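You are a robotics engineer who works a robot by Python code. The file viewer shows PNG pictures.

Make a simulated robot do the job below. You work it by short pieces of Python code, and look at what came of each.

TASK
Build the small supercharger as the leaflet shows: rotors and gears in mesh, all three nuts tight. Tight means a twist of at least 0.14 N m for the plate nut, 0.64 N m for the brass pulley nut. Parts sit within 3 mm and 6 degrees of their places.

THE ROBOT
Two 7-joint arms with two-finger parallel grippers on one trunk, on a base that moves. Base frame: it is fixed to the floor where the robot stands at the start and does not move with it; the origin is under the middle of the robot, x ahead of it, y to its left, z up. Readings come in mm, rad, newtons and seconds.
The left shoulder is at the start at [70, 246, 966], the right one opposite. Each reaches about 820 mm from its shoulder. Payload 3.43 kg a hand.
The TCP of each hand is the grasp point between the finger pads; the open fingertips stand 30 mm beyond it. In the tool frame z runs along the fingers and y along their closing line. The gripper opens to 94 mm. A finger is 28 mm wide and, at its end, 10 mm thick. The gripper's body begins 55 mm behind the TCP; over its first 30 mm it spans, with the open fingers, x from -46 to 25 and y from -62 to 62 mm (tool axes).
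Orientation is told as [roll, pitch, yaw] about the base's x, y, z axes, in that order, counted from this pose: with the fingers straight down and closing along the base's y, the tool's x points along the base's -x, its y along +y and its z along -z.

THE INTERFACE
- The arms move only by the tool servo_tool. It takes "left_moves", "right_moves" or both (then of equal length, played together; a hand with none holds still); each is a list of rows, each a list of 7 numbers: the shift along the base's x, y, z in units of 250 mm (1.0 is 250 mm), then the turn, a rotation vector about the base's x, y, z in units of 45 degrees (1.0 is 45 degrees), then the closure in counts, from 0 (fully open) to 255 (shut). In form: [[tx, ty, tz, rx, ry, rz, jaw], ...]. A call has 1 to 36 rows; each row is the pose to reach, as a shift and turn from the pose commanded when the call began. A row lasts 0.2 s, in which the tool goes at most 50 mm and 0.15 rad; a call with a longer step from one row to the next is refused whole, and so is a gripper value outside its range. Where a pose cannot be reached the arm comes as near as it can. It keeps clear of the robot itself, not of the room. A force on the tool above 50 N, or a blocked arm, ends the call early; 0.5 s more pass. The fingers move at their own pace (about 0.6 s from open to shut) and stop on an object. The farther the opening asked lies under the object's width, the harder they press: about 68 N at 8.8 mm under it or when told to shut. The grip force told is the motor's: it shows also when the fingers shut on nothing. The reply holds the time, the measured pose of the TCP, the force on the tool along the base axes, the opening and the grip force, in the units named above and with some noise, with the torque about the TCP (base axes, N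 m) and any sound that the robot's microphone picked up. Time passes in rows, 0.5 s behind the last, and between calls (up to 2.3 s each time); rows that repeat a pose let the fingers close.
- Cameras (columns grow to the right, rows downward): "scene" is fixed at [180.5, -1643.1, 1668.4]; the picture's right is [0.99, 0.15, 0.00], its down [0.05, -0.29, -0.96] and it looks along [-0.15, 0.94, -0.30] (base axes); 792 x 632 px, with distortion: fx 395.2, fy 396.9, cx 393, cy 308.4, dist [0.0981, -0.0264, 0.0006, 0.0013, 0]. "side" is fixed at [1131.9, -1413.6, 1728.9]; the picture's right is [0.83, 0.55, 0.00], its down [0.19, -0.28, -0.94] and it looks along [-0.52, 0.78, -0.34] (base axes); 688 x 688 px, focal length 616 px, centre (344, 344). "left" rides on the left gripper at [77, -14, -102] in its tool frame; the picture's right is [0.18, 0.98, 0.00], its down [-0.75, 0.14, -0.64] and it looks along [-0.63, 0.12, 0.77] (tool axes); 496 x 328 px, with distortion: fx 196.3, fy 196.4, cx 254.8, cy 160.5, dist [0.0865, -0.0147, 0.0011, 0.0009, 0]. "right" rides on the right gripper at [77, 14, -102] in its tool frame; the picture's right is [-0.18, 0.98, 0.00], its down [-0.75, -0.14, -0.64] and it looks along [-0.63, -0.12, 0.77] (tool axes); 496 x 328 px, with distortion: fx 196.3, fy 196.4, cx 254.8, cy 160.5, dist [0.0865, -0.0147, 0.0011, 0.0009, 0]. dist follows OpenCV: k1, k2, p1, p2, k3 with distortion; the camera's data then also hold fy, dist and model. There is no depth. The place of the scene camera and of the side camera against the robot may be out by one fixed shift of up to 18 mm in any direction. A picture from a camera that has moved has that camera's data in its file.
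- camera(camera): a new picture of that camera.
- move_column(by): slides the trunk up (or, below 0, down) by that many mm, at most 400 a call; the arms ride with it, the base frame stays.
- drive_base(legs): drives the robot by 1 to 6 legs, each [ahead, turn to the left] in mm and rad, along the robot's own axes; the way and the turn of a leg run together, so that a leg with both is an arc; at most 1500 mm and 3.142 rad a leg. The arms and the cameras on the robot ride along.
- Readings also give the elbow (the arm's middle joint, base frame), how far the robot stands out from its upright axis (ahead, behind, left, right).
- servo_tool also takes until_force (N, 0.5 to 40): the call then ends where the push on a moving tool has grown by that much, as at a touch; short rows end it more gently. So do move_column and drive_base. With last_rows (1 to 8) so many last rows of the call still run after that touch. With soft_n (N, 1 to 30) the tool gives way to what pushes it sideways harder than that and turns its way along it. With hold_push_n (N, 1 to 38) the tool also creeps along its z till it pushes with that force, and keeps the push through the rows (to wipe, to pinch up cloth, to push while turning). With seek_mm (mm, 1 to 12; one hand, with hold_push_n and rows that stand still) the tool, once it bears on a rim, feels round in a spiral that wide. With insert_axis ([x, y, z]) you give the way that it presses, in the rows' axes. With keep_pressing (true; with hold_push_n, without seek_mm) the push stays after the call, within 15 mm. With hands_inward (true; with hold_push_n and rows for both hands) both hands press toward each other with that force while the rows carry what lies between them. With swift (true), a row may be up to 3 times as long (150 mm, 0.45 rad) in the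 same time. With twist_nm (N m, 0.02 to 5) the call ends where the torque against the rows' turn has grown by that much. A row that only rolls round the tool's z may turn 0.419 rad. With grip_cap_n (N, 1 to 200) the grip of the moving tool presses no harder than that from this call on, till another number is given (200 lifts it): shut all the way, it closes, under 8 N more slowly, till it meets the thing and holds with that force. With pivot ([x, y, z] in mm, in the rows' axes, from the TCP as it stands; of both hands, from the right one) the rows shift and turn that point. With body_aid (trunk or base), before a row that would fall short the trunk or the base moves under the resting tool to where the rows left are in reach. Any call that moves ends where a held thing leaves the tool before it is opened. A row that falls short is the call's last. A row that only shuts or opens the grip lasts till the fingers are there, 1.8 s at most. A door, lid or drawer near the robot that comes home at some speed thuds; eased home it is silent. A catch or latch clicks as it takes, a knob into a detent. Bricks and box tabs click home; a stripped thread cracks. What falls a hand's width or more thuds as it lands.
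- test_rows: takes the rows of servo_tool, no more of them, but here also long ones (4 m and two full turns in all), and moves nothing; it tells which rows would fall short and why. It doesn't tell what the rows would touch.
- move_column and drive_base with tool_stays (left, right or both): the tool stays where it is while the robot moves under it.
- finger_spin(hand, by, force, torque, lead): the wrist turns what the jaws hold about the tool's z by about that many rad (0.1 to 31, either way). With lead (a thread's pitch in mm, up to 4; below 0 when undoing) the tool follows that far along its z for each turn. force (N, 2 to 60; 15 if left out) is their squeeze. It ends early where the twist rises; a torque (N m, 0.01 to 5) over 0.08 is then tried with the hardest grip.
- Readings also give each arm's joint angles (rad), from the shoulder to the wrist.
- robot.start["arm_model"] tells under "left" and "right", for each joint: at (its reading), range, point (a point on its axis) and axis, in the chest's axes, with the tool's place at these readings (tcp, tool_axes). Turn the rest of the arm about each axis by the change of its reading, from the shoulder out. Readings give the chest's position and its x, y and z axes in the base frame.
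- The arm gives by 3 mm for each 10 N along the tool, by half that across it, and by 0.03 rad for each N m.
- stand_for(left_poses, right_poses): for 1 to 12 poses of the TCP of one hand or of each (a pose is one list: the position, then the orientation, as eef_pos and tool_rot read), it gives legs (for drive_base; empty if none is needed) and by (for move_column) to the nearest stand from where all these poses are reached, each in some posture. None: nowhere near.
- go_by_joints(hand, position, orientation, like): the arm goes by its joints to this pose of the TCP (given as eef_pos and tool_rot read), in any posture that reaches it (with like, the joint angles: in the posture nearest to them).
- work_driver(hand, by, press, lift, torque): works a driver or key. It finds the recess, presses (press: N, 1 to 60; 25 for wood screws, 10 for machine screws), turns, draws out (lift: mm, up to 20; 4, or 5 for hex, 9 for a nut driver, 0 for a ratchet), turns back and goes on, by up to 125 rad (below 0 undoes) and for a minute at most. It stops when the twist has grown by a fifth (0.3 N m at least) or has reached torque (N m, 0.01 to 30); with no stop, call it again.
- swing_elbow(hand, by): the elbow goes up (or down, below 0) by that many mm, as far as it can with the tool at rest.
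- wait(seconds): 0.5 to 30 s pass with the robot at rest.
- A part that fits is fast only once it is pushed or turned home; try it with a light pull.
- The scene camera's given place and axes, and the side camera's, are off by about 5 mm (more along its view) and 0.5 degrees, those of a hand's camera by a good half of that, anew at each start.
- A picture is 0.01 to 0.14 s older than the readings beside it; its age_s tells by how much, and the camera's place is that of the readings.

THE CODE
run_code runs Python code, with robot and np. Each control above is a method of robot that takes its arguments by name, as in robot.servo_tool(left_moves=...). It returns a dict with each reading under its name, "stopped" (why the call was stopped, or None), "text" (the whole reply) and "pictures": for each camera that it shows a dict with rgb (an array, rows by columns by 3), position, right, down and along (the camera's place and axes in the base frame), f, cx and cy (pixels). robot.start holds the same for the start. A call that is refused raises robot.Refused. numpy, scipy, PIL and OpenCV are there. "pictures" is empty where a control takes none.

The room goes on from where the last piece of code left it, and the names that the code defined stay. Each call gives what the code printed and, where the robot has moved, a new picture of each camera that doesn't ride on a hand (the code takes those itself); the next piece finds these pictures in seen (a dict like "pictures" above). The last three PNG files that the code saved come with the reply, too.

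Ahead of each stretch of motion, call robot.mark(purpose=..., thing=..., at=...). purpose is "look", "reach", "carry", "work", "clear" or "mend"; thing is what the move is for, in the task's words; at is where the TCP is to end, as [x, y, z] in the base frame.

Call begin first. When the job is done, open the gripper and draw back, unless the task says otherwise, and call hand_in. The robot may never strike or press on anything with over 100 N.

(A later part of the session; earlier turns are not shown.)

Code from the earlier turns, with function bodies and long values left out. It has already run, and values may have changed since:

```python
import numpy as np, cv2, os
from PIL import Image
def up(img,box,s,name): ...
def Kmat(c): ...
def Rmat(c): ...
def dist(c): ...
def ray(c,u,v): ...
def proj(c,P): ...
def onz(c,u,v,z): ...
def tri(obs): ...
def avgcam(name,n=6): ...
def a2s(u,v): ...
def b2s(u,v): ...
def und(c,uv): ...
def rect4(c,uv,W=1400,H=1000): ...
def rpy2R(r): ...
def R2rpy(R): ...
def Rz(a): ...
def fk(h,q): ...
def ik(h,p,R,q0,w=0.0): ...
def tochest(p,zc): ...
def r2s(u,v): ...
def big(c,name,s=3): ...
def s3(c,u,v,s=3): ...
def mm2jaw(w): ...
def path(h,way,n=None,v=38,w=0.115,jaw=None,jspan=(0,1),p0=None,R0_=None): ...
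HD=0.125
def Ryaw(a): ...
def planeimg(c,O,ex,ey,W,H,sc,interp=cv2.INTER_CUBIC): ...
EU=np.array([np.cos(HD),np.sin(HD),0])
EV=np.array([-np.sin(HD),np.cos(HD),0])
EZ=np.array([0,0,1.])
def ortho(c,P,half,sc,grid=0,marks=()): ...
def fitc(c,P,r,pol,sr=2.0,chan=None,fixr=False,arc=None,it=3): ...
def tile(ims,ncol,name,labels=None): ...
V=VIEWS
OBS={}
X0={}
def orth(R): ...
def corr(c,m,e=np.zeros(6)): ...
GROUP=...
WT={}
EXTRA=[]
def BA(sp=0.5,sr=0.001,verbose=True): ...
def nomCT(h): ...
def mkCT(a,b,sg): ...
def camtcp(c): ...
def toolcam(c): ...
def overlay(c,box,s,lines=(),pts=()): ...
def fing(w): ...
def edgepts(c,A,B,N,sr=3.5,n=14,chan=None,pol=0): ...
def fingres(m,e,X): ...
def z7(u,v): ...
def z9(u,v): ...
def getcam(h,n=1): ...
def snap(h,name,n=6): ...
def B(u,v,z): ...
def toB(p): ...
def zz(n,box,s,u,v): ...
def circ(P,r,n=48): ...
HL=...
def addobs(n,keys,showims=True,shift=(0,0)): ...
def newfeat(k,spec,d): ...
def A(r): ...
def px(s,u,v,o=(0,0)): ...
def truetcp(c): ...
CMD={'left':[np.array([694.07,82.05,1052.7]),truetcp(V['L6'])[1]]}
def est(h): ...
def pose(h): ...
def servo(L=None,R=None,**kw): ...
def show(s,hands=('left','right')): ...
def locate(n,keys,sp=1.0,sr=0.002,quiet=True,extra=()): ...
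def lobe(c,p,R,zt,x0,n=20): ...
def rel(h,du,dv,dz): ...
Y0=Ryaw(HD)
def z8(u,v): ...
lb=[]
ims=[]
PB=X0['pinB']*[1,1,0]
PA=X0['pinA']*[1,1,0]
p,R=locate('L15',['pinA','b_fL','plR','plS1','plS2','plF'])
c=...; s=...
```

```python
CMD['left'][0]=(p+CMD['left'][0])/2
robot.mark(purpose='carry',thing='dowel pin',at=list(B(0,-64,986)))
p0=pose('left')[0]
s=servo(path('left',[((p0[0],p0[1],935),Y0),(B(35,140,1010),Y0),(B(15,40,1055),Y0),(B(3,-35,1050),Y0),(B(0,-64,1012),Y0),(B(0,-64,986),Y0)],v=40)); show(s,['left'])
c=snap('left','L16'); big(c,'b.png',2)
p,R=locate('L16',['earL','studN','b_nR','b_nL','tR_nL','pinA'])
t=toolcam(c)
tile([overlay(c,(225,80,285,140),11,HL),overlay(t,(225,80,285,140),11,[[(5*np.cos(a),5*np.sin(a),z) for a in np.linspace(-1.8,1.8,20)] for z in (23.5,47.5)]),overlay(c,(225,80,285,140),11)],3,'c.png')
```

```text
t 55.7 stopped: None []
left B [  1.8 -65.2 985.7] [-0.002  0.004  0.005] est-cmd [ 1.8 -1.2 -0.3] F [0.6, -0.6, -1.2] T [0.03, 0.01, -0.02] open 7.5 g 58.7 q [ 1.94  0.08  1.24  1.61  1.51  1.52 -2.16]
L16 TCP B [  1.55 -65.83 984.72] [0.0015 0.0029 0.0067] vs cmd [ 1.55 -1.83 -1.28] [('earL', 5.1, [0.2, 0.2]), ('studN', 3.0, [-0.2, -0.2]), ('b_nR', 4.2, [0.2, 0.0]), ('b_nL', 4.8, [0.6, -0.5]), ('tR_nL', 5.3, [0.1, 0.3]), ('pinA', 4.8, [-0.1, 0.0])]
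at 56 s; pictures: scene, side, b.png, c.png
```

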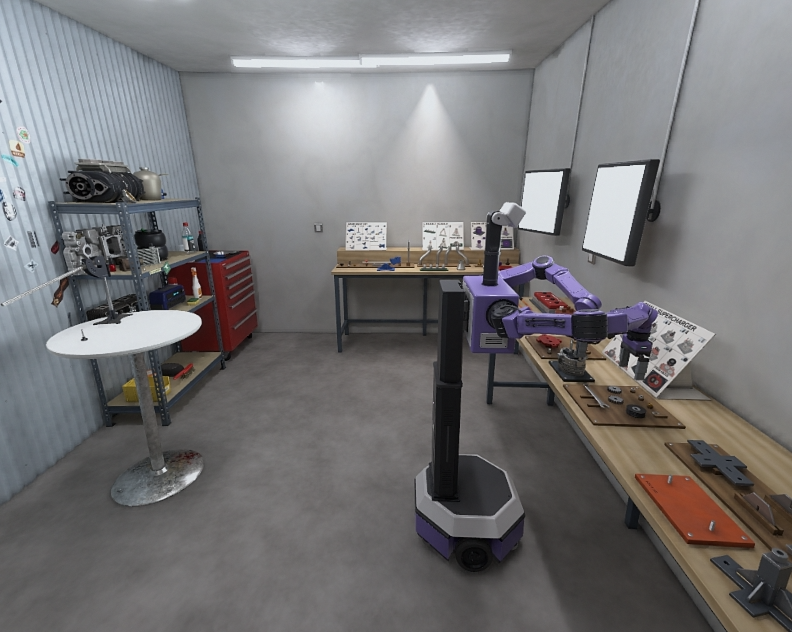

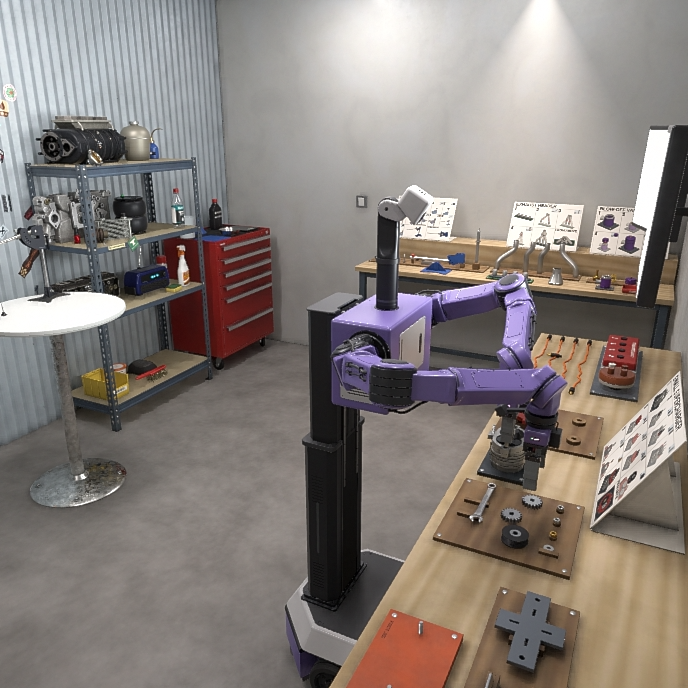

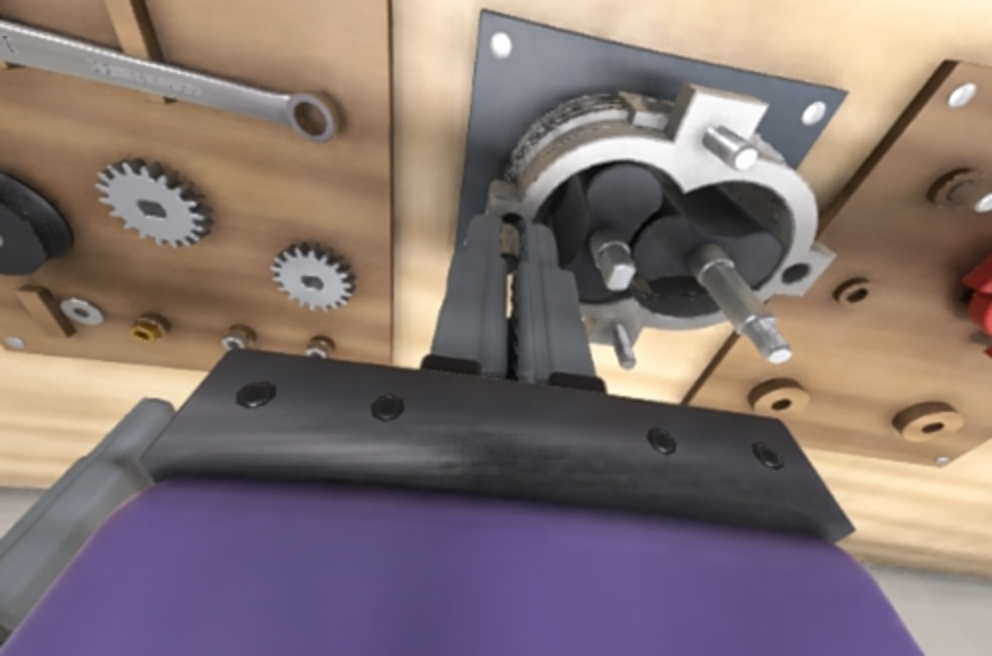

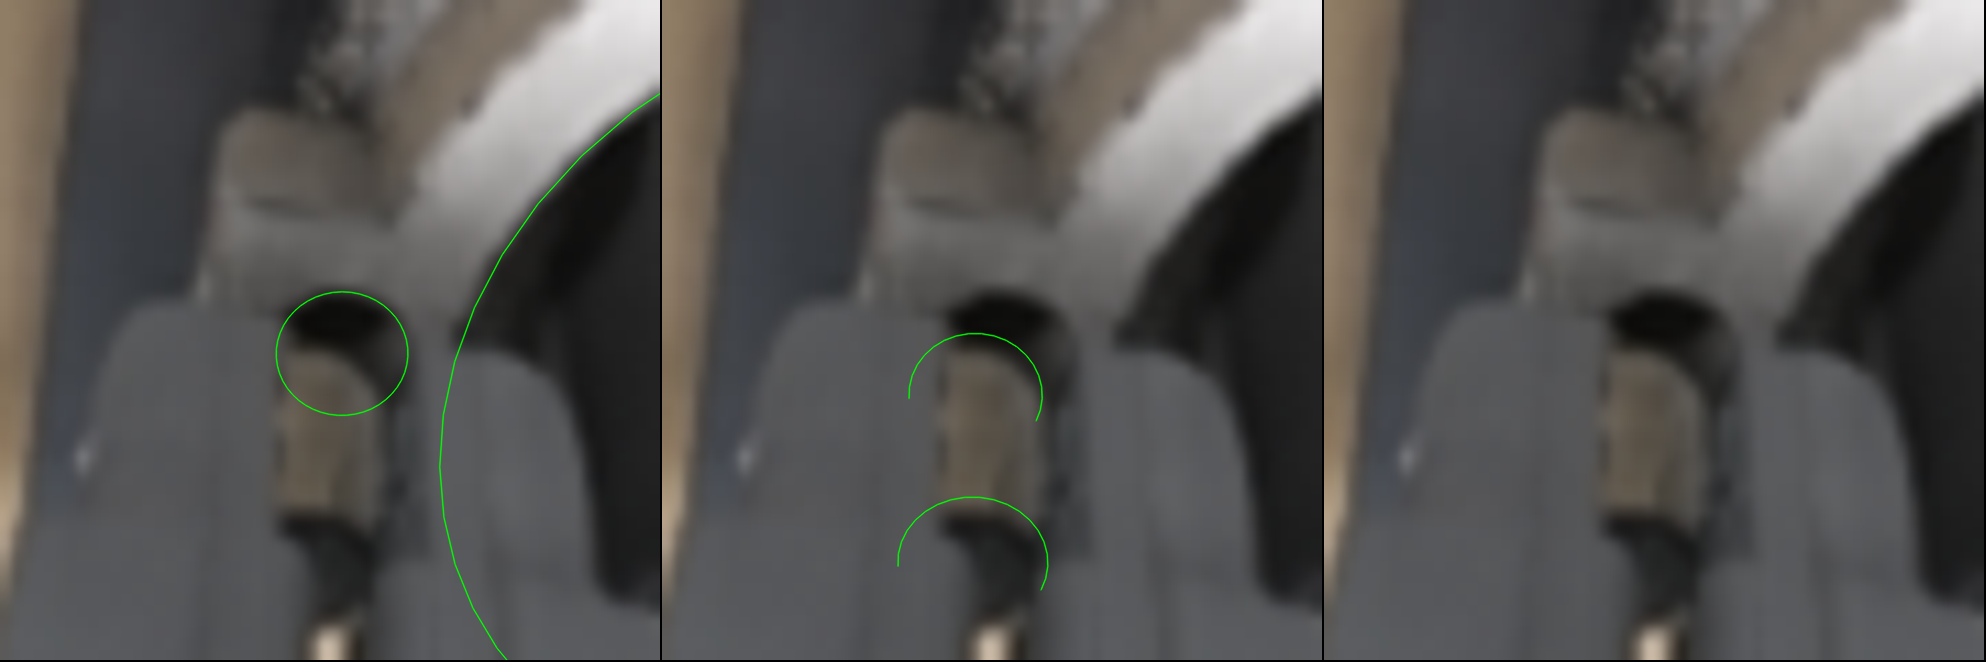

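```python
CMD['left']=[p.copy(),R.copy()]
s=servo(path('left',[(rel('left',-2.0,2.0,-1.0),R),(rel('left',-2.0,2.1,-4),R),(rel('left',-2.0,2.2,-19),R)],v=2.5),until_force=5); show(s,['left'])
c=snap('left','L17'); p,R=locate('L17',['earL','studN','b_nR','b_nL','tR_nL'])
tile([overlay(c,(225,80,285,140),11,HL),overlay(c,(225,80,285,140),11)],3,'c.png')
```

```text
t 58.6 stopped: stopped in row 11 (left hand): the force on the tool changed by as much as was asked; the commanded pose now lies on the row's line, as far along as the tool got ["stopped in row 11 (left hand): the force on the tool changed by as much as was asked; the commanded pose now lies on the row's line, as far along as the tool got"]
left B [ -0.5 -63.9 969. ] [-0.004  0.003  0.004] est-cmd [0. 0. 0.] F [-0.3, -2.4, 1.3] T [-0.07, -0.01, -0.02] open 8.2 g 65.7 q [ 1.92  0.09  1.22  1.63  1.48  1.48 -2.13]
L17 TCP B [ -1.08 -64.45 967.7 ] [0.0003 0.0023 0.0061] vs cmd [-0.62 -0.51 -1.29] [('earL', 5.2, [-0.1, 0.2]), ('studN', 3.0, [-0.1, -0.2]), ('b_nR', 4.3, [0.6, 0.3]), ('b_nL', 4.9, [0.5, -0.5]), ('tR_nL', 3.5, [-0.2, 0.3])]
at 59 s; pictures: scene, side, c.png
```

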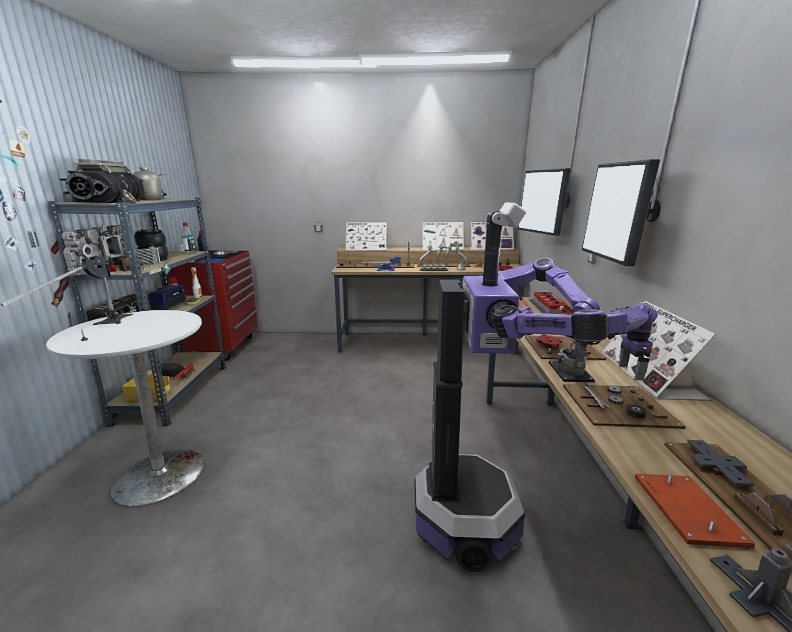

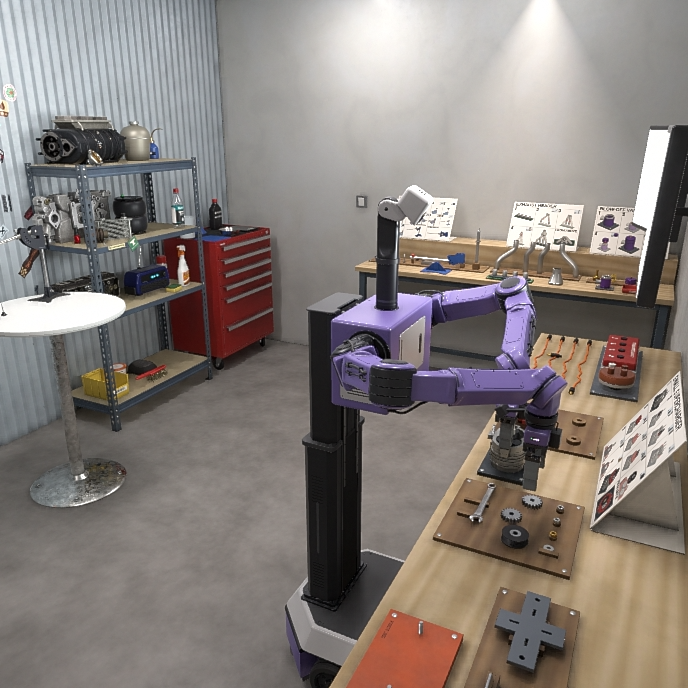

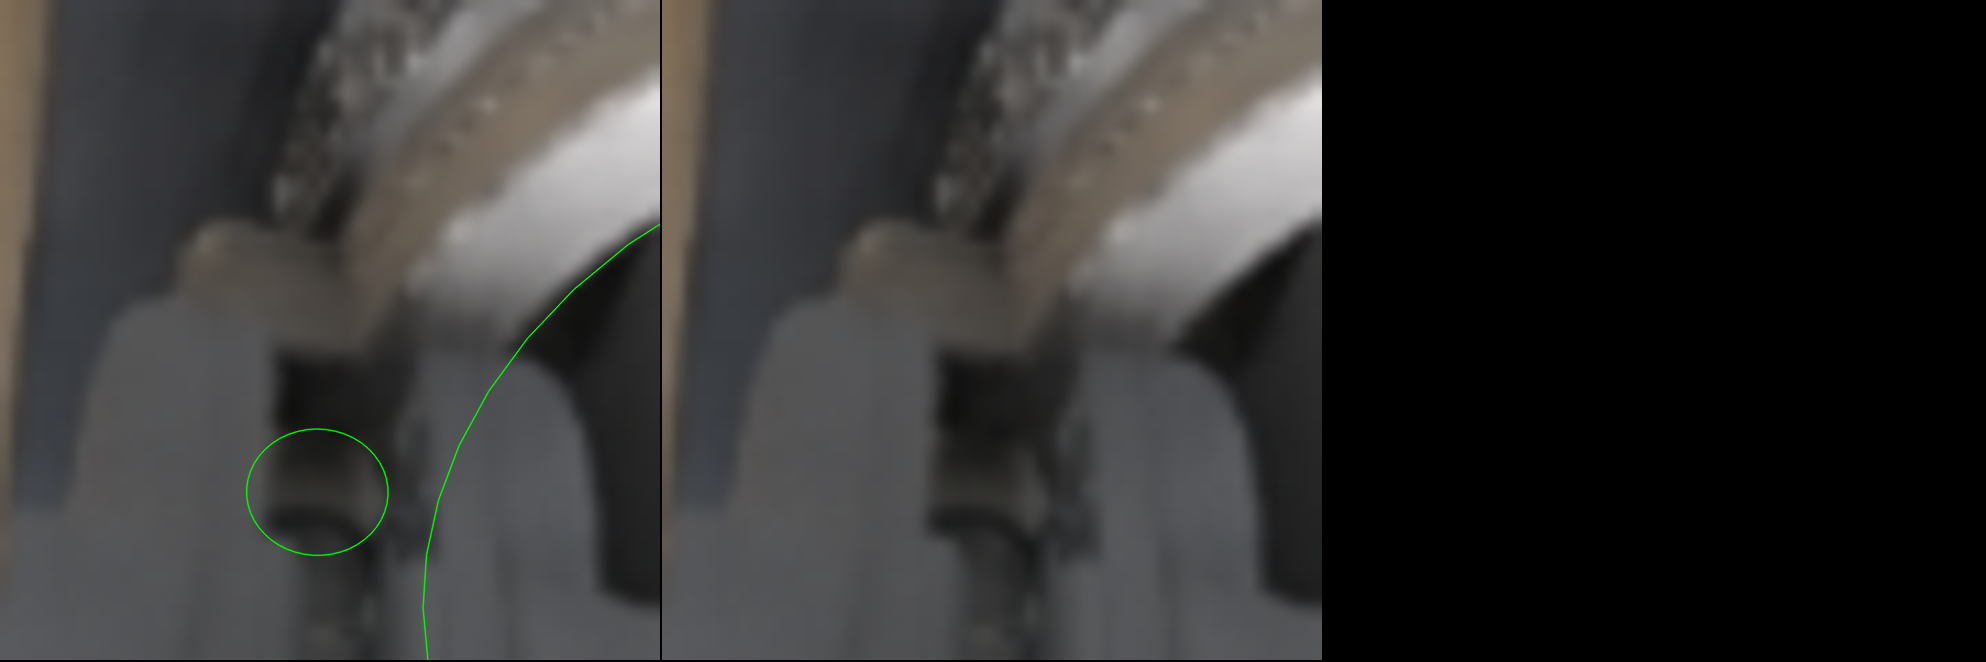

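```python
CMD['left']=[(p+est('left')[0])/2,R.copy()]
robot.mark(purpose='clear',thing='dowel pin',at=list(rel('left',0,0,40)))
s=servo(path('left',[(pose('left')[0],None)],n=2,jaw=mm2jaw(21),jspan=(0,0.4)))
robot.mark(purpose='reach',thing='dowel pin',at=list(PA+[0,0,905]))
s=servo(path('left',[(rel('left',0,0,35),Y0),(B(-15,-35,1035),Y0),(B(-30,40,1036),Y0),(B(-30,140,990),Y0),(PA+[0,-2,940],Y0),(PA+[0,0,922],Y0),(PA+[0,0,906],Y0)])); show(s,['left'])
c=snap('left','L18'); big(c,'a.png',2)
p,R=locate('L18',['b_nL','b_fL','plR','plS1','plS2','plN','tL_nR'])
Image.fromarray(overlay(c,(225,90,285,150),11,[circ(X0['pinA'],4),circ(X0['pinA']-[0,0,1],5),circ(PA+[0,0,864.5],9.5)])).save('b.png')
```

```text
t 62.3 stopped: None []
left B [-29.4 176.6 906.9] [ 0.    -0.001 -0.005] est-cmd [0.5 1.6 0.9] F [0.1, -0.7, -0.7] T [0.01, 0.0, -0.01] open 21.4 g 0.1 q [ 1.99  0.86  0.91  2.21  1.22  1.35 -2.27]
L18 TCP B [-29.26 176.52 906.23] [ 0.001  -0.0005 -0.008 ] vs cmd [0.66 1.51 0.23] [('b_nL', 4.9, [-0.1, -0.7]), ('b_fL', 5.1, [0.6, 0.0]), ('plR', 5.5, [-1.1, 0.1]), ('plS1', 7.1, [0.1, 0.1]), ('plS2', 7.0, [0.0, -0.1]), ('plN', 4.5, [0.0, -0.0]), ('tL_nR', 4.6, [0.8, 0.2])]
at 62 s; pictures: scene, side, a.png, b.png
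```

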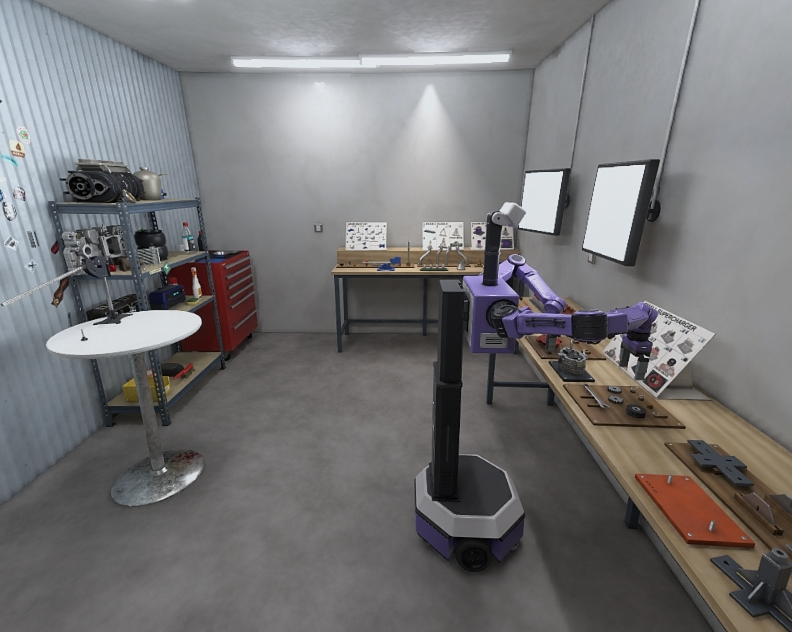

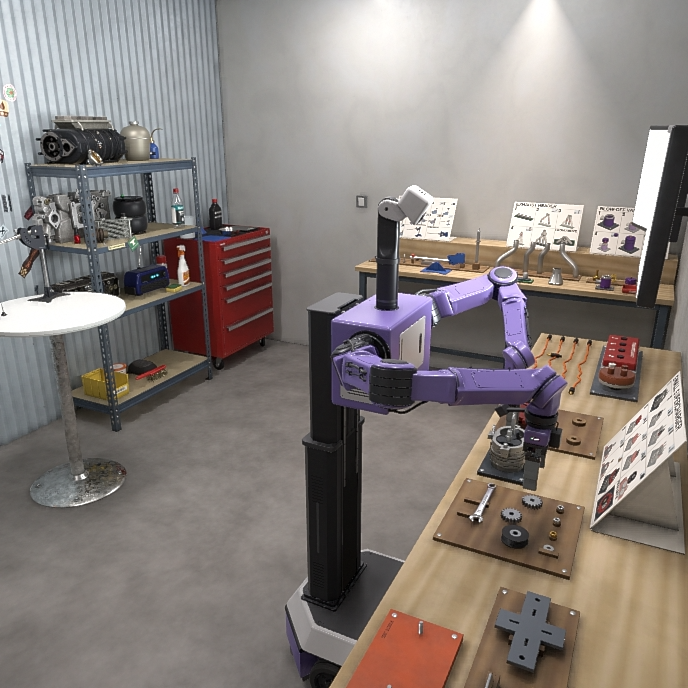

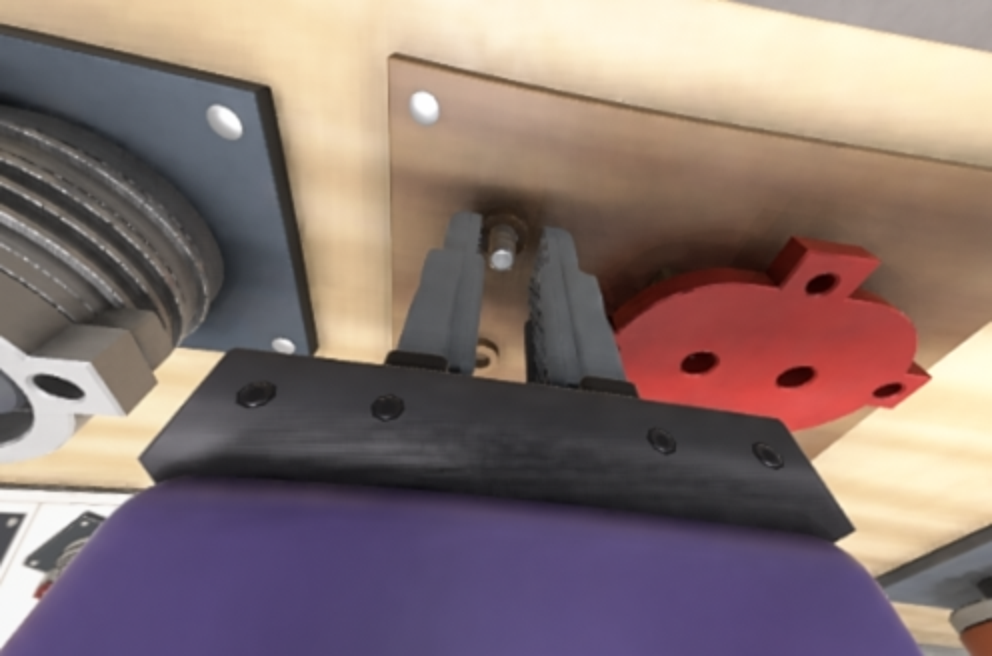

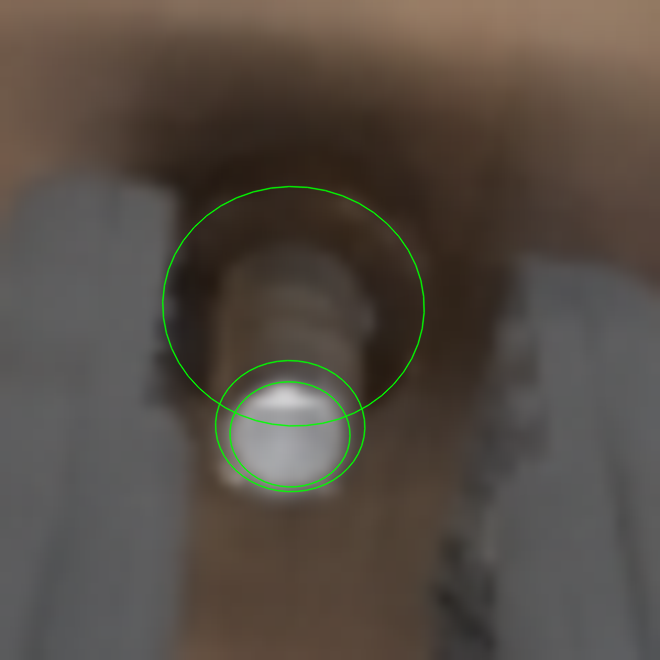

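```python
CMD['left']=[p.copy(),R.copy()]
s=servo(path('left',[(PA+EU*0.7+[0,0,905.2],Y0)],n=3,jaw=255,jspan=(0.45,1))); show(s,['left'])
c=snap('left','L19'); p,R=locate('L19',['b_nL','b_fL','plS1','plS2','plN','tL_nR'])
print('pin in tool',R.T@(X0['pinA']-p))
if 6<s['left_opening']<11:
    CMD['left'][0]=(p+CMD['left'][0])/2
    robot.mark(purpose='carry',thing='dowel pin',at=list(B(0,64,986)))
    p0=pose('left')[0]
    s=servo(path('left',[((p0[0],p0[1],935),Y0),(B(-20,140,995),Y0),(B(-3,80,1010),Y0),(B(0,64,1000),Y0),(B(-0.5,64,985.5),Y0)],v=36)); show(s,['left'])
    c=snap('left','L20'); big(c,'b.png',2)
    p,R=locate('L20',['studN','b_nR','b_nL','tL_nR','plR','plS1','plN'])
    t=toolcam(c)
    tile([overlay(c,(225,80,285,140),11,HL),overlay(t,(225,80,285,140),11,[[(5*np.cos(a),5*np.sin(a),z) for a in np.linspace(-1.8,1.8,20)] for z in (23.5,47.5)])],2,'c.png')
```

```text
t 63.1 stopped: None []
left B [-29.9 175.2 906.1] [ 0.002 -0.001  0.003] est-cmd [-0.7  0.2  0.9] F [0.0, -1.7, 2.1] T [-0.06, 0.01, -0.01] open 7.3 g 67.6 q [ 1.99  0.85  0.91  2.21  1.22  1.35 -2.26]
L19 TCP B [-29.27 175.15 905.47] [ 0.0014 -0.0029  0.0002] vs cmd [-0.05  0.14  0.27] [('b_nL', 4.9, [-0.4, -0.9]), ('b_fL', 5.1, [0.4, 0.0]), ('plS1', 7.1, [0.2, 0.3]), ('plS2', 6.9, [0.1, 0.0]), ('plN', 5.1, [-0.8, -0.1]), ('tL_nR', 4.6, [0.7, 0.1])]
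pin in tool [ 0.72050529 -0.17481981 23.54012124]
t 65.1 stopped: None []
left B [ -1.9  63.6 984. ] [ 0.001 -0.002  0.002] est-cmd [-1.4 -0.4 -1.5] F [-0.6, -0.1, 0.0] T [0.01, -0.04, -0.01] open 8.3 g 68.2 q [ 2.03  0.49  1.14  1.97  1.45  1.48 -2.23]
L20 TCP B [ -1.77  63.38 982.93] [ 0.0046 -0.0008  0.0026] vs cmd [-1.27 -0.62 -2.57] [('studN', 2.9, [-0.0, 0.0]), ('b_nR', 3.0, [0.5, 0.0]), ('b_nL', 4.6, [-0.2, -0.7]), ('tL_nR', 4.7, [0.2, -0.2]), ('plR', 5.3, [-0.3, 0.2]), ('plS1', 7.0, [-0.0, 0.1]), ('plN', 4.5, [0.1, -0.2])]
at 65 s; pictures: scene, side, b.png, c.png
```

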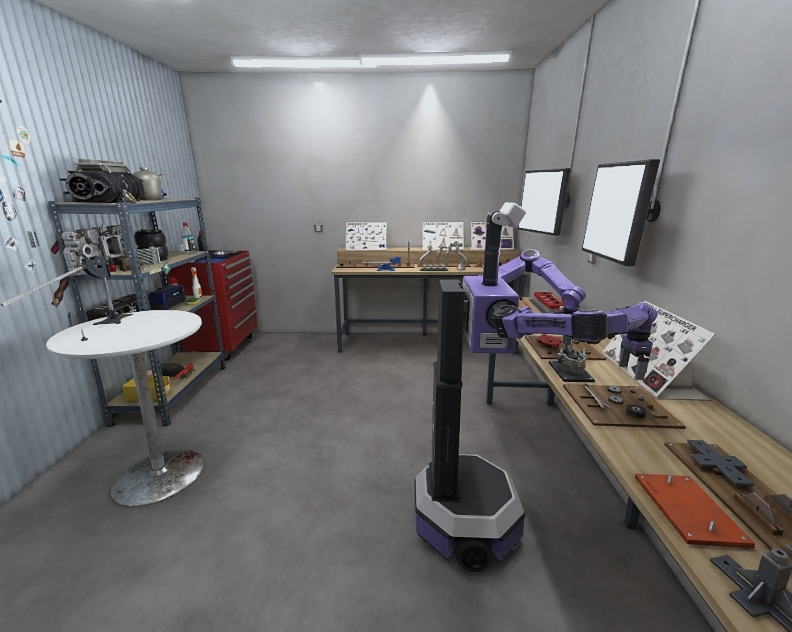

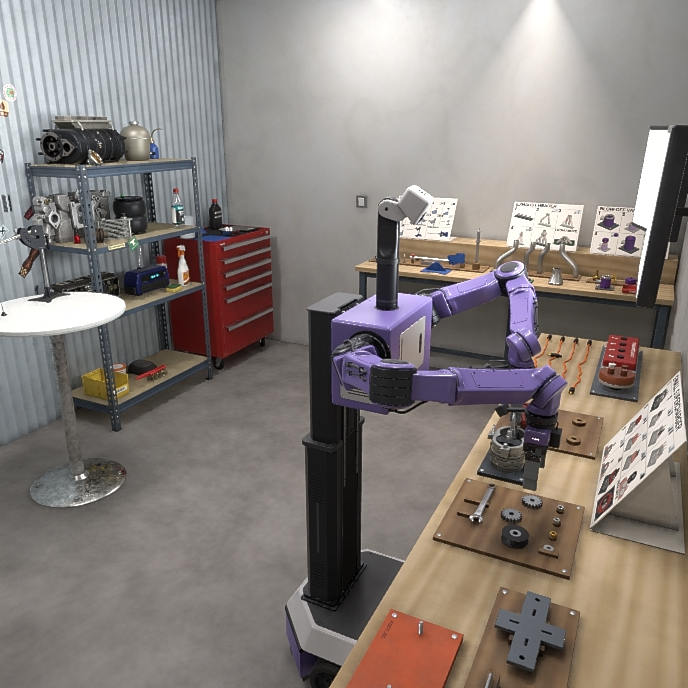

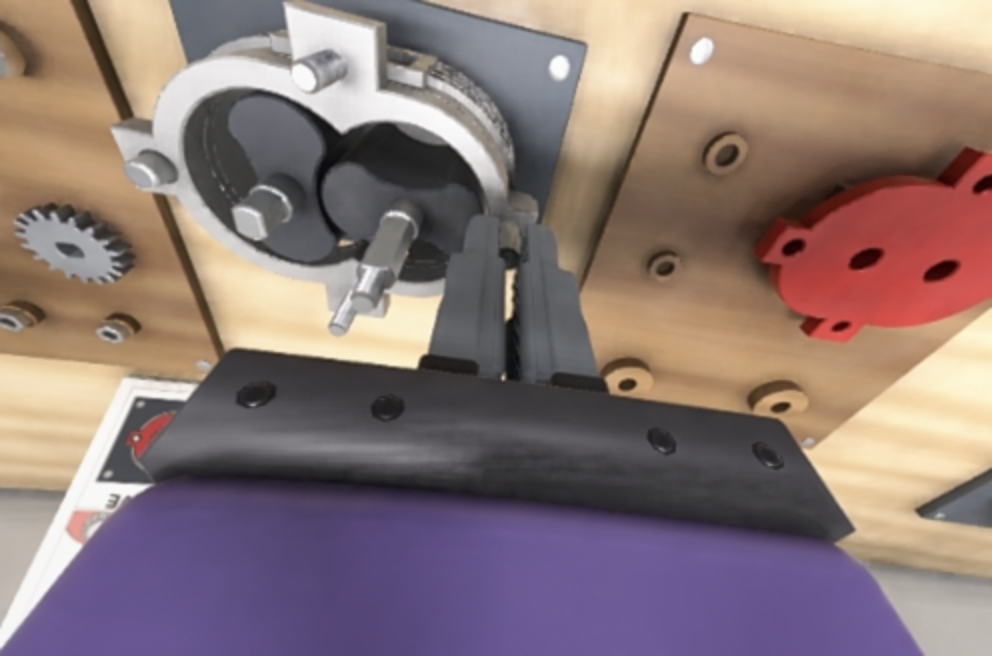

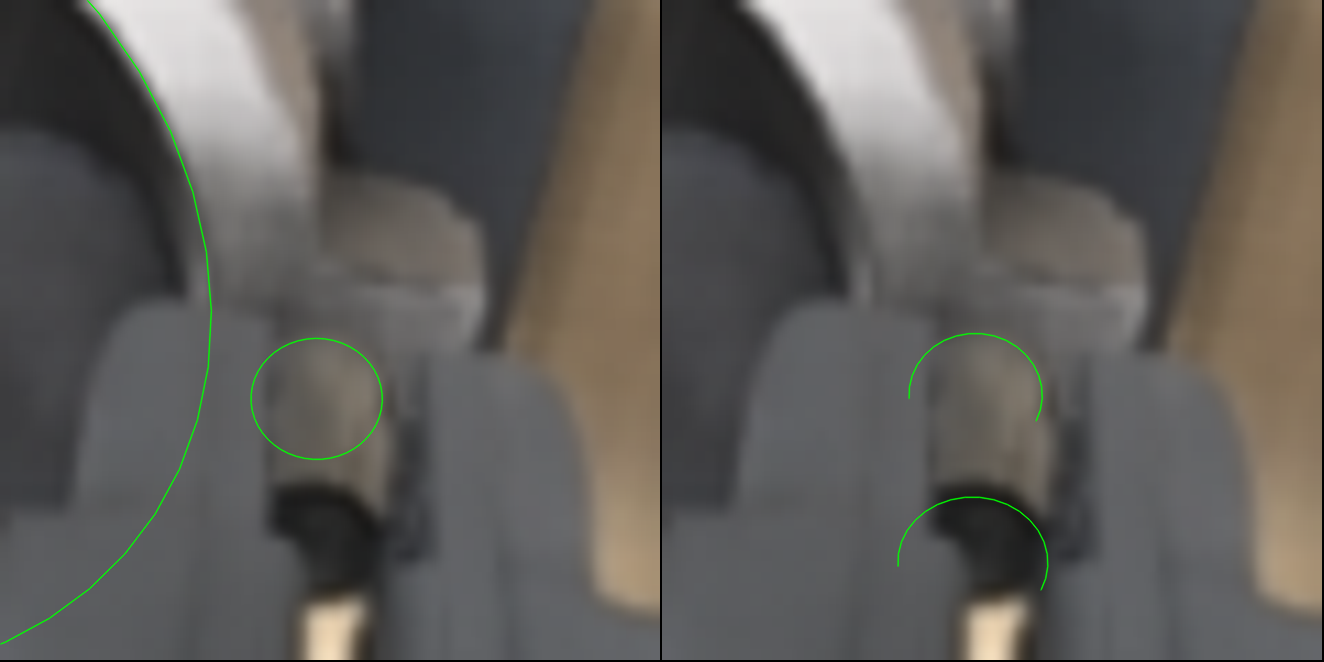

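```python
USED={'L7':['flR','studN','b_fL','tL_fR'],'L8':['flR','studN','studF'],'L9':['plL','plF','plS2','plN','plS1','tL_nL'],'L10':['plL','plF','plS2','plN','plS1','tL_nL'],
'L11':['earL','earR','studN','b_nR','b_nL','b_fR','pinA','pinB','plR','tL_nR','plS1','plF','tL_fR','tL_fL','tR_fL','tR_fR'],'L12':['earL','earR','studN','b_nR','b_nL','b_fR','pinA','pinB','plR','tL_nR','plS1','plF'],
'L13':['earL','earR','studN','b_nR','b_nL','pinA','pinB','tL_nR','plR'],'L14':['pinA','b_fL','plR','plS1','plS2','plF'],'L16':['earL','studN','b_nR','b_nL','tR_nL','tL_nR'],
'L17':['earL','studN','b_nR','b_nL'],'L18':['b_nL','b_fL','plS1','plS2','plN','plL','tL_nR'],'L20':['studN','studF','b_nL','tL_nR','plR','plS1','plS2','plF']}
ims=[];lb=[]
import io,contextlib
with contextlib.redirect_stdout(io.StringIO()):
    for n,ks in USED.items():
        ks=[k for k in ks if (lambda u:8<u[0]<488 and 8<u[1]<320)(proj(V[n],X0[k])[0])]
        A(addobs(n,ks))
tile(ims,14,'a.png',lb)
GROUP[1].append('b_fR'); GROUP.append(['studN','studF'])
def hres(m,e,X):
    c=(X['earL']+X['earR'])/2
    return np.r_[((X['flL']+X['flR'])/2-c)[:2]/0.1,((X['studN']+X['studF'])/2-c)[:2]/0.1,(np.linalg.norm(X['earL']-X['earR'])-128)/0.1,(np.linalg.norm(X['studN']-X['studF'])-92)/0.1,(np.linalg.norm(X['plL']-X['plR'])-128)/0.1]
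EXTRA[:]=[fingres,hres]
for (k,n) in OBS:
    if k[0] in 'tb': WT[k,n]=0.5
X=BA(sp=1.0,sr=0.002)
print(toB((X['earL']+X['earR'])/2),toB(X['earL']),toB(X['earR']),toB(truetcp(V['L20'])[0]))
```

```text
cost 54.603839241590904 316
L [ 1.3948  2.0749  2.4311 -0.0062 -0.0009  0.003 ] [0.2253 0.4371 0.7173 0.001  0.0013 0.0014]
R [-1.7103  0.8627  2.9747  0.0012  0.0014  0.0012] [0.3262 0.5014 0.8383 0.002  0.0019 0.0018]
L10 [ 0.2308  0.8305  0.7142 -0.0005 -0.0003 -0.0005] rms 0.08 []
L11 [ 0.3499  0.2679 -0.6243 -0.001   0.0011 -0.0011] rms 0.12 []
L12 [ 0.2367  1.2115 -0.1729  0.0005  0.0002  0.0003] rms 0.1 []
L13 [ 0.4529 -0.2803 -0.1121  0.0026 -0.0006  0.0001] rms 0.11 []
L14 [ 0.0106  0.1045 -1.0443  0.001  -0.0007 -0.0017] rms 0.06 []
L16 [-0.0126 -1.2586 -0.3674 -0.0017  0.0007 -0.0005] rms 0.15 []
L17 [-1.3511 -0.5421 -0.6944 -0.0005 -0.0001 -0.0003] rms 0.16 []
L18 [-0.1629  0.4926 -0.0618 -0.0009 -0.0005  0.0013] rms 0.15 []
L20 [-0.344   0.3043  0.5902  0.0011  0.0011 -0.0006] rms 0.09 []
L3 [-0.2195 -1.1751 -0.1432  0.0006 -0.0002 -0.0008] rms 0.06 []
L4 [-0.2565 -0.0268 -0.2166  0.0004 -0.0002  0.0008] rms 0.17 []
L5 [ 0.1902 -0.7866  0.3903  0.0012 -0.0004 -0.    ] rms 0.07 []
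L6 [-0.4535  0.4885  0.2932 -0.002  -0.0001 -0.0012] rms 0.24 [('b_nL', [-0.7, -0.3])]
L7 [ 0.5632 -0.082   0.3259  0.0022  0.0002  0.0009] rms 0.09 []
L8 [-0.2213  0.0651 -0.1965 -0.0007 -0.0005  0.0011] rms 0.04 []
L9 [ 0.0917 -0.1736 -0.5061  0.0007  0.0003 -0.0002] rms 0.1 []
LC1 [-0.5577  1.03    0.3687 -0.0004  0.0001  0.0002] rms 0.12 []
LC2 [-0.3554  0.4002  1.8793  0.0004 -0.0013  0.0006] rms 0.15 [('tR_fL', [0.2, -0.6])]
R3 [ 1.5679 -0.4975 -0.0565 -0.0008 -0.0001  0.0009] rms 0.23 [('studF', [0.1, 0.7]), ('tR_fL', [-0.1, 0.7])]
RC1 [ 0.3423 -0.4341  0.0202  0.0015  0.001  -0.0006] rms 0.11 []
b_fL [737.8  145.43 861.65]
b_fR [757.14 -11.41 861.64]
b_nL [636.23 132.77 861.64]
b_nR [655.6  -23.96 861.64]
earL [688.78 124.27 933.34]
earR [704.58  -2.77 933.33]
flL [693.91  82.6  871.98]
flR [699.59  38.93 871.96]
pinA [645.24 230.88 882.  ]
pinB [714.6  239.39 881.97]
plF [711.37 354.79 884.49]
plL [657.8  412.72 884.5 ]
plN [620.09 343.59 884.47]
plR [673.66 285.72 884.5 ]
plS1 [668.48 327.37 884.44]
plS2 [663.06 371.06 884.46]
studF [742.33  66.41 958.71]
studN [651.12  55.1  958.73]
tL_fL [843.99 470.16 859.11]
tL_fR [875.75 226.36 859.11]
tL_nL [581.05 437.7  859.13]
tL_nR [611.49 193.54 859.1 ]
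tR_fL [909.33 -55.6  859.11]
tR_fR [ 941.03 -299.65  859.11]
tR_nL [646.31 -88.42 859.12]
[ -0.21841246  -0.37134024 933.33644235] [ -0.13524748  63.63802106 933.34321881] [ -0.30157744 -64.38070153 933.3296659 ] [ -1.99797989  63.49177371 984.37865804]
at 65 s; pictures: a.png
```

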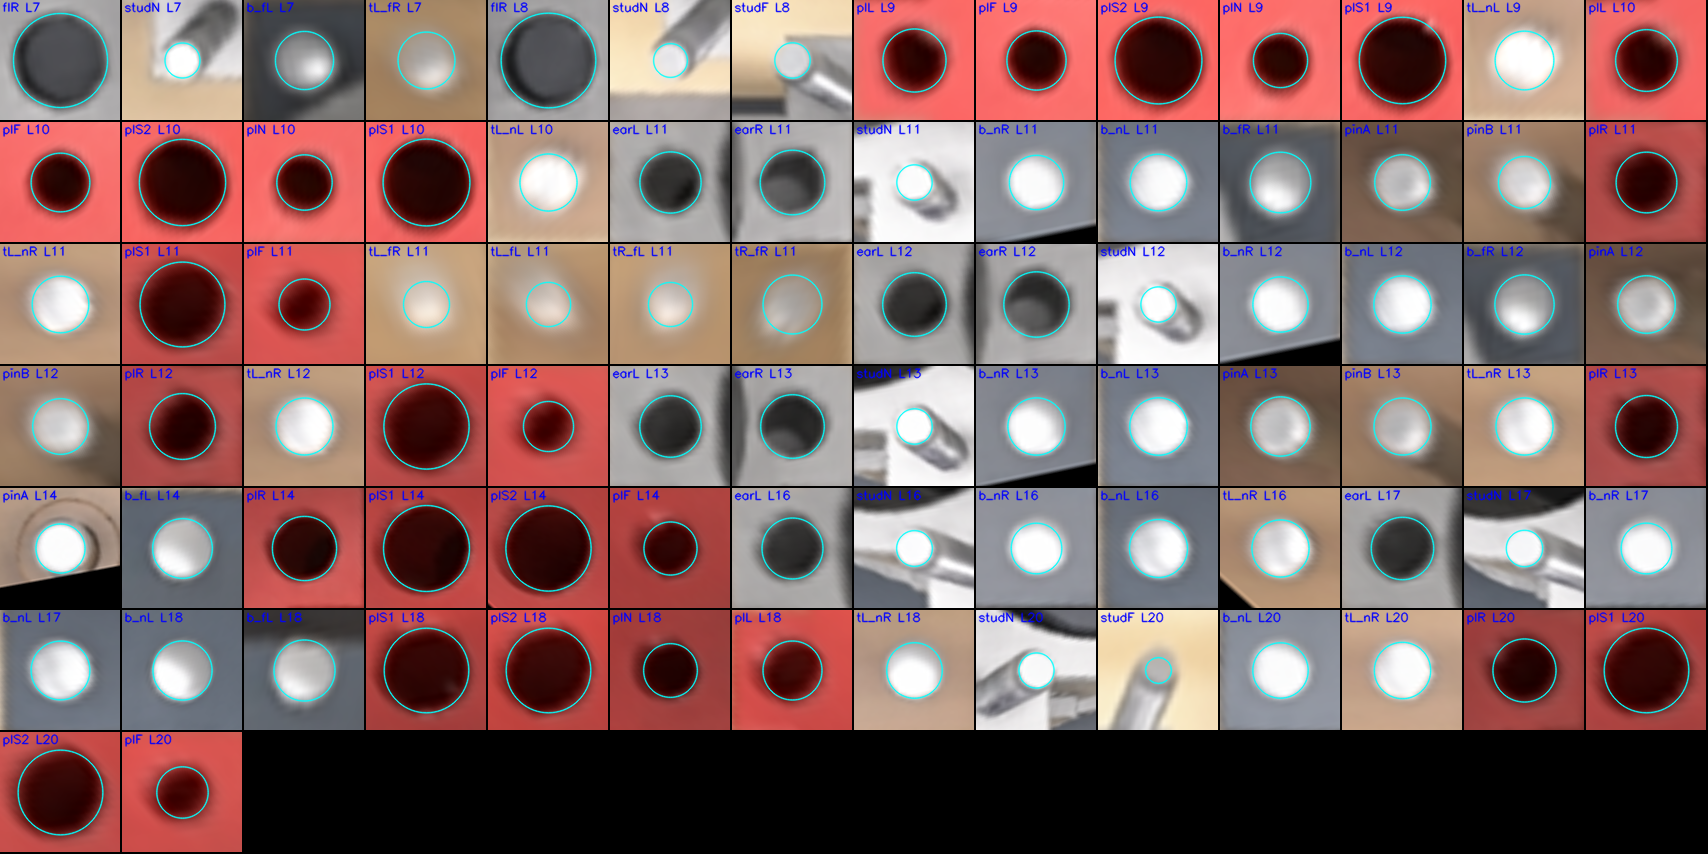

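```python
HC=(X['earL']+X['earR'])/2; ZT=HC[2]
HL=[circ(B(0,22,ZT),33.3),circ(B(0,-22,ZT),33.3),circ(B(0,64,ZT),5),circ(B(0,-64,ZT),5),circ(B(46,0,ZT),4),circ(B(-46,0,ZT),4)]
p,R=truetcp(V['L20']); CMD['left']=[p.copy(),R.copy()]
s=servo(path('left',[(rel('left',2.1,-0.3,-1.0),Y0),(rel('left',2.1,-0.2,-4),Y0),(rel('left',2.1,-0.1,-19),Y0)],v=2.5),until_force=5); show(s,['left'])
c=snap('left','L21'); p,R=locate('L21',['studN','b_nL','tL_nR','plR','plS1','plS2','plF'])
tile([overlay(c,(225,80,285,140),11,HL),overlay(c,(225,80,285,140),11)],3,'c.png')
```

```text
t 67.5 stopped: None []
left B [  0.8  63.8 968. ] [ 0.001 -0.     0.002] est-cmd [ 0.5 -0.   2.6] F [-0.1, -0.6, 3.0] T [-0.01, 0.02, 0.0] open 8.3 g 67.9 q [ 2.    0.49  1.12  1.96  1.43  1.44 -2.21]
L21 TCP B [  0.92  64.21 967.81] [ 0.001  -0.0004  0.0026] vs cmd [0.6  0.45 2.43] [('studN', 3.0, [0.0, 0.0]), ('b_nL', 4.7, [-0.2, 0.0]), ('tL_nR', 4.8, [0.0, -0.1]), ('plR', 5.2, [0.0, -0.0]), ('plS1', 7.1, [-0.0, -0.0]), ('plS2', 7.0, [0.1, -0.0]), ('plF', 4.2, [-0.0, 0.1])]
at 68 s; pictures: scene, side, c.png
```

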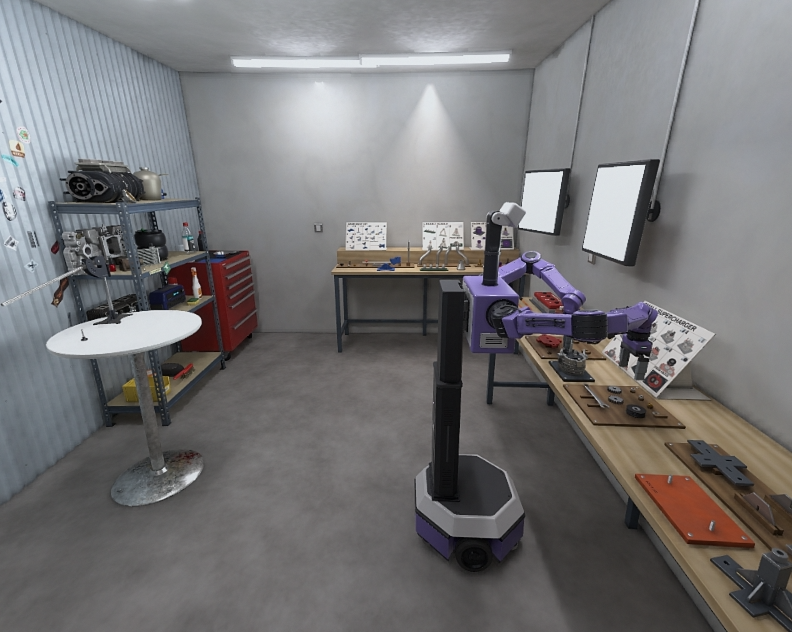

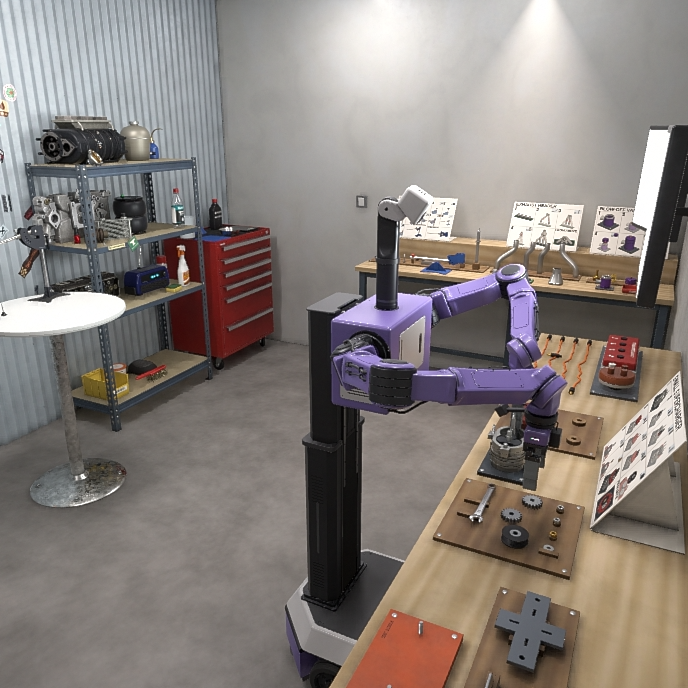

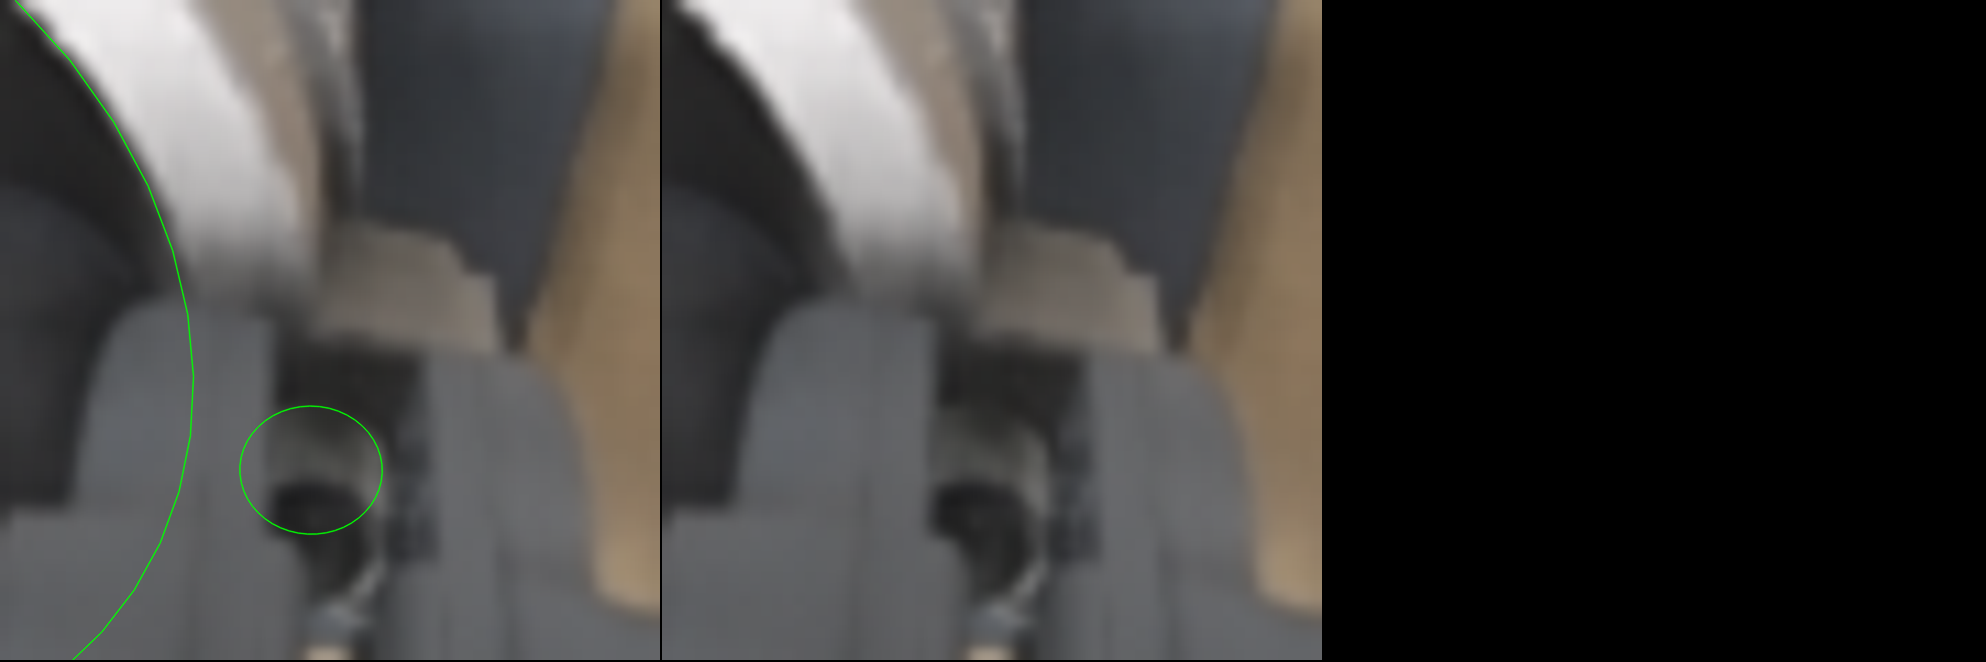

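```python
PC=(X0['plL']+X0['plR']+X0['plN']+X0['plF']+X0['plS1']+X0['plS2'])/6; print(PC,toB(PC)); a=X0['plL']-X0['plR']; print(np.arctan2(-a[0],a[1])-HD)
tile([ortho(V['LC2'],PC,(85,70),6,grid=10),ortho(V['L9'],PC,(85,70),6,grid=10)],2,'a.png')
def PBp(u,v,dz=0): return PC+EU*u+EV*v+EZ*dz
def rectl(u0,u1,v0,v1,dz): return [PBp(u0,v0,dz),PBp(u1,v0,dz),PBp(u1,v1,dz),PBp(u0,v1,dz),PBp(u0,v0,dz)]
tile([overlay(V['L14'],(305,50,415,190),7,[rectl(-11,11,-75,-60,0),rectl(-11,11,-75,-60,-10),rectl(41,58,-13,13,0),rectl(41,58,-13,13,-10)]),overlay(V['L18'],(340,100,480,200),7,[rectl(-58,-41,-13,13,0),rectl(-58,-41,-13,13,-10)])],2,'b.png')
```

```text
[665.7418914  349.20768523 884.47767861] [  5.26653478 290.0598987  884.47767861]
-0.0008008882262621059
at 68 s; pictures: b.png
```

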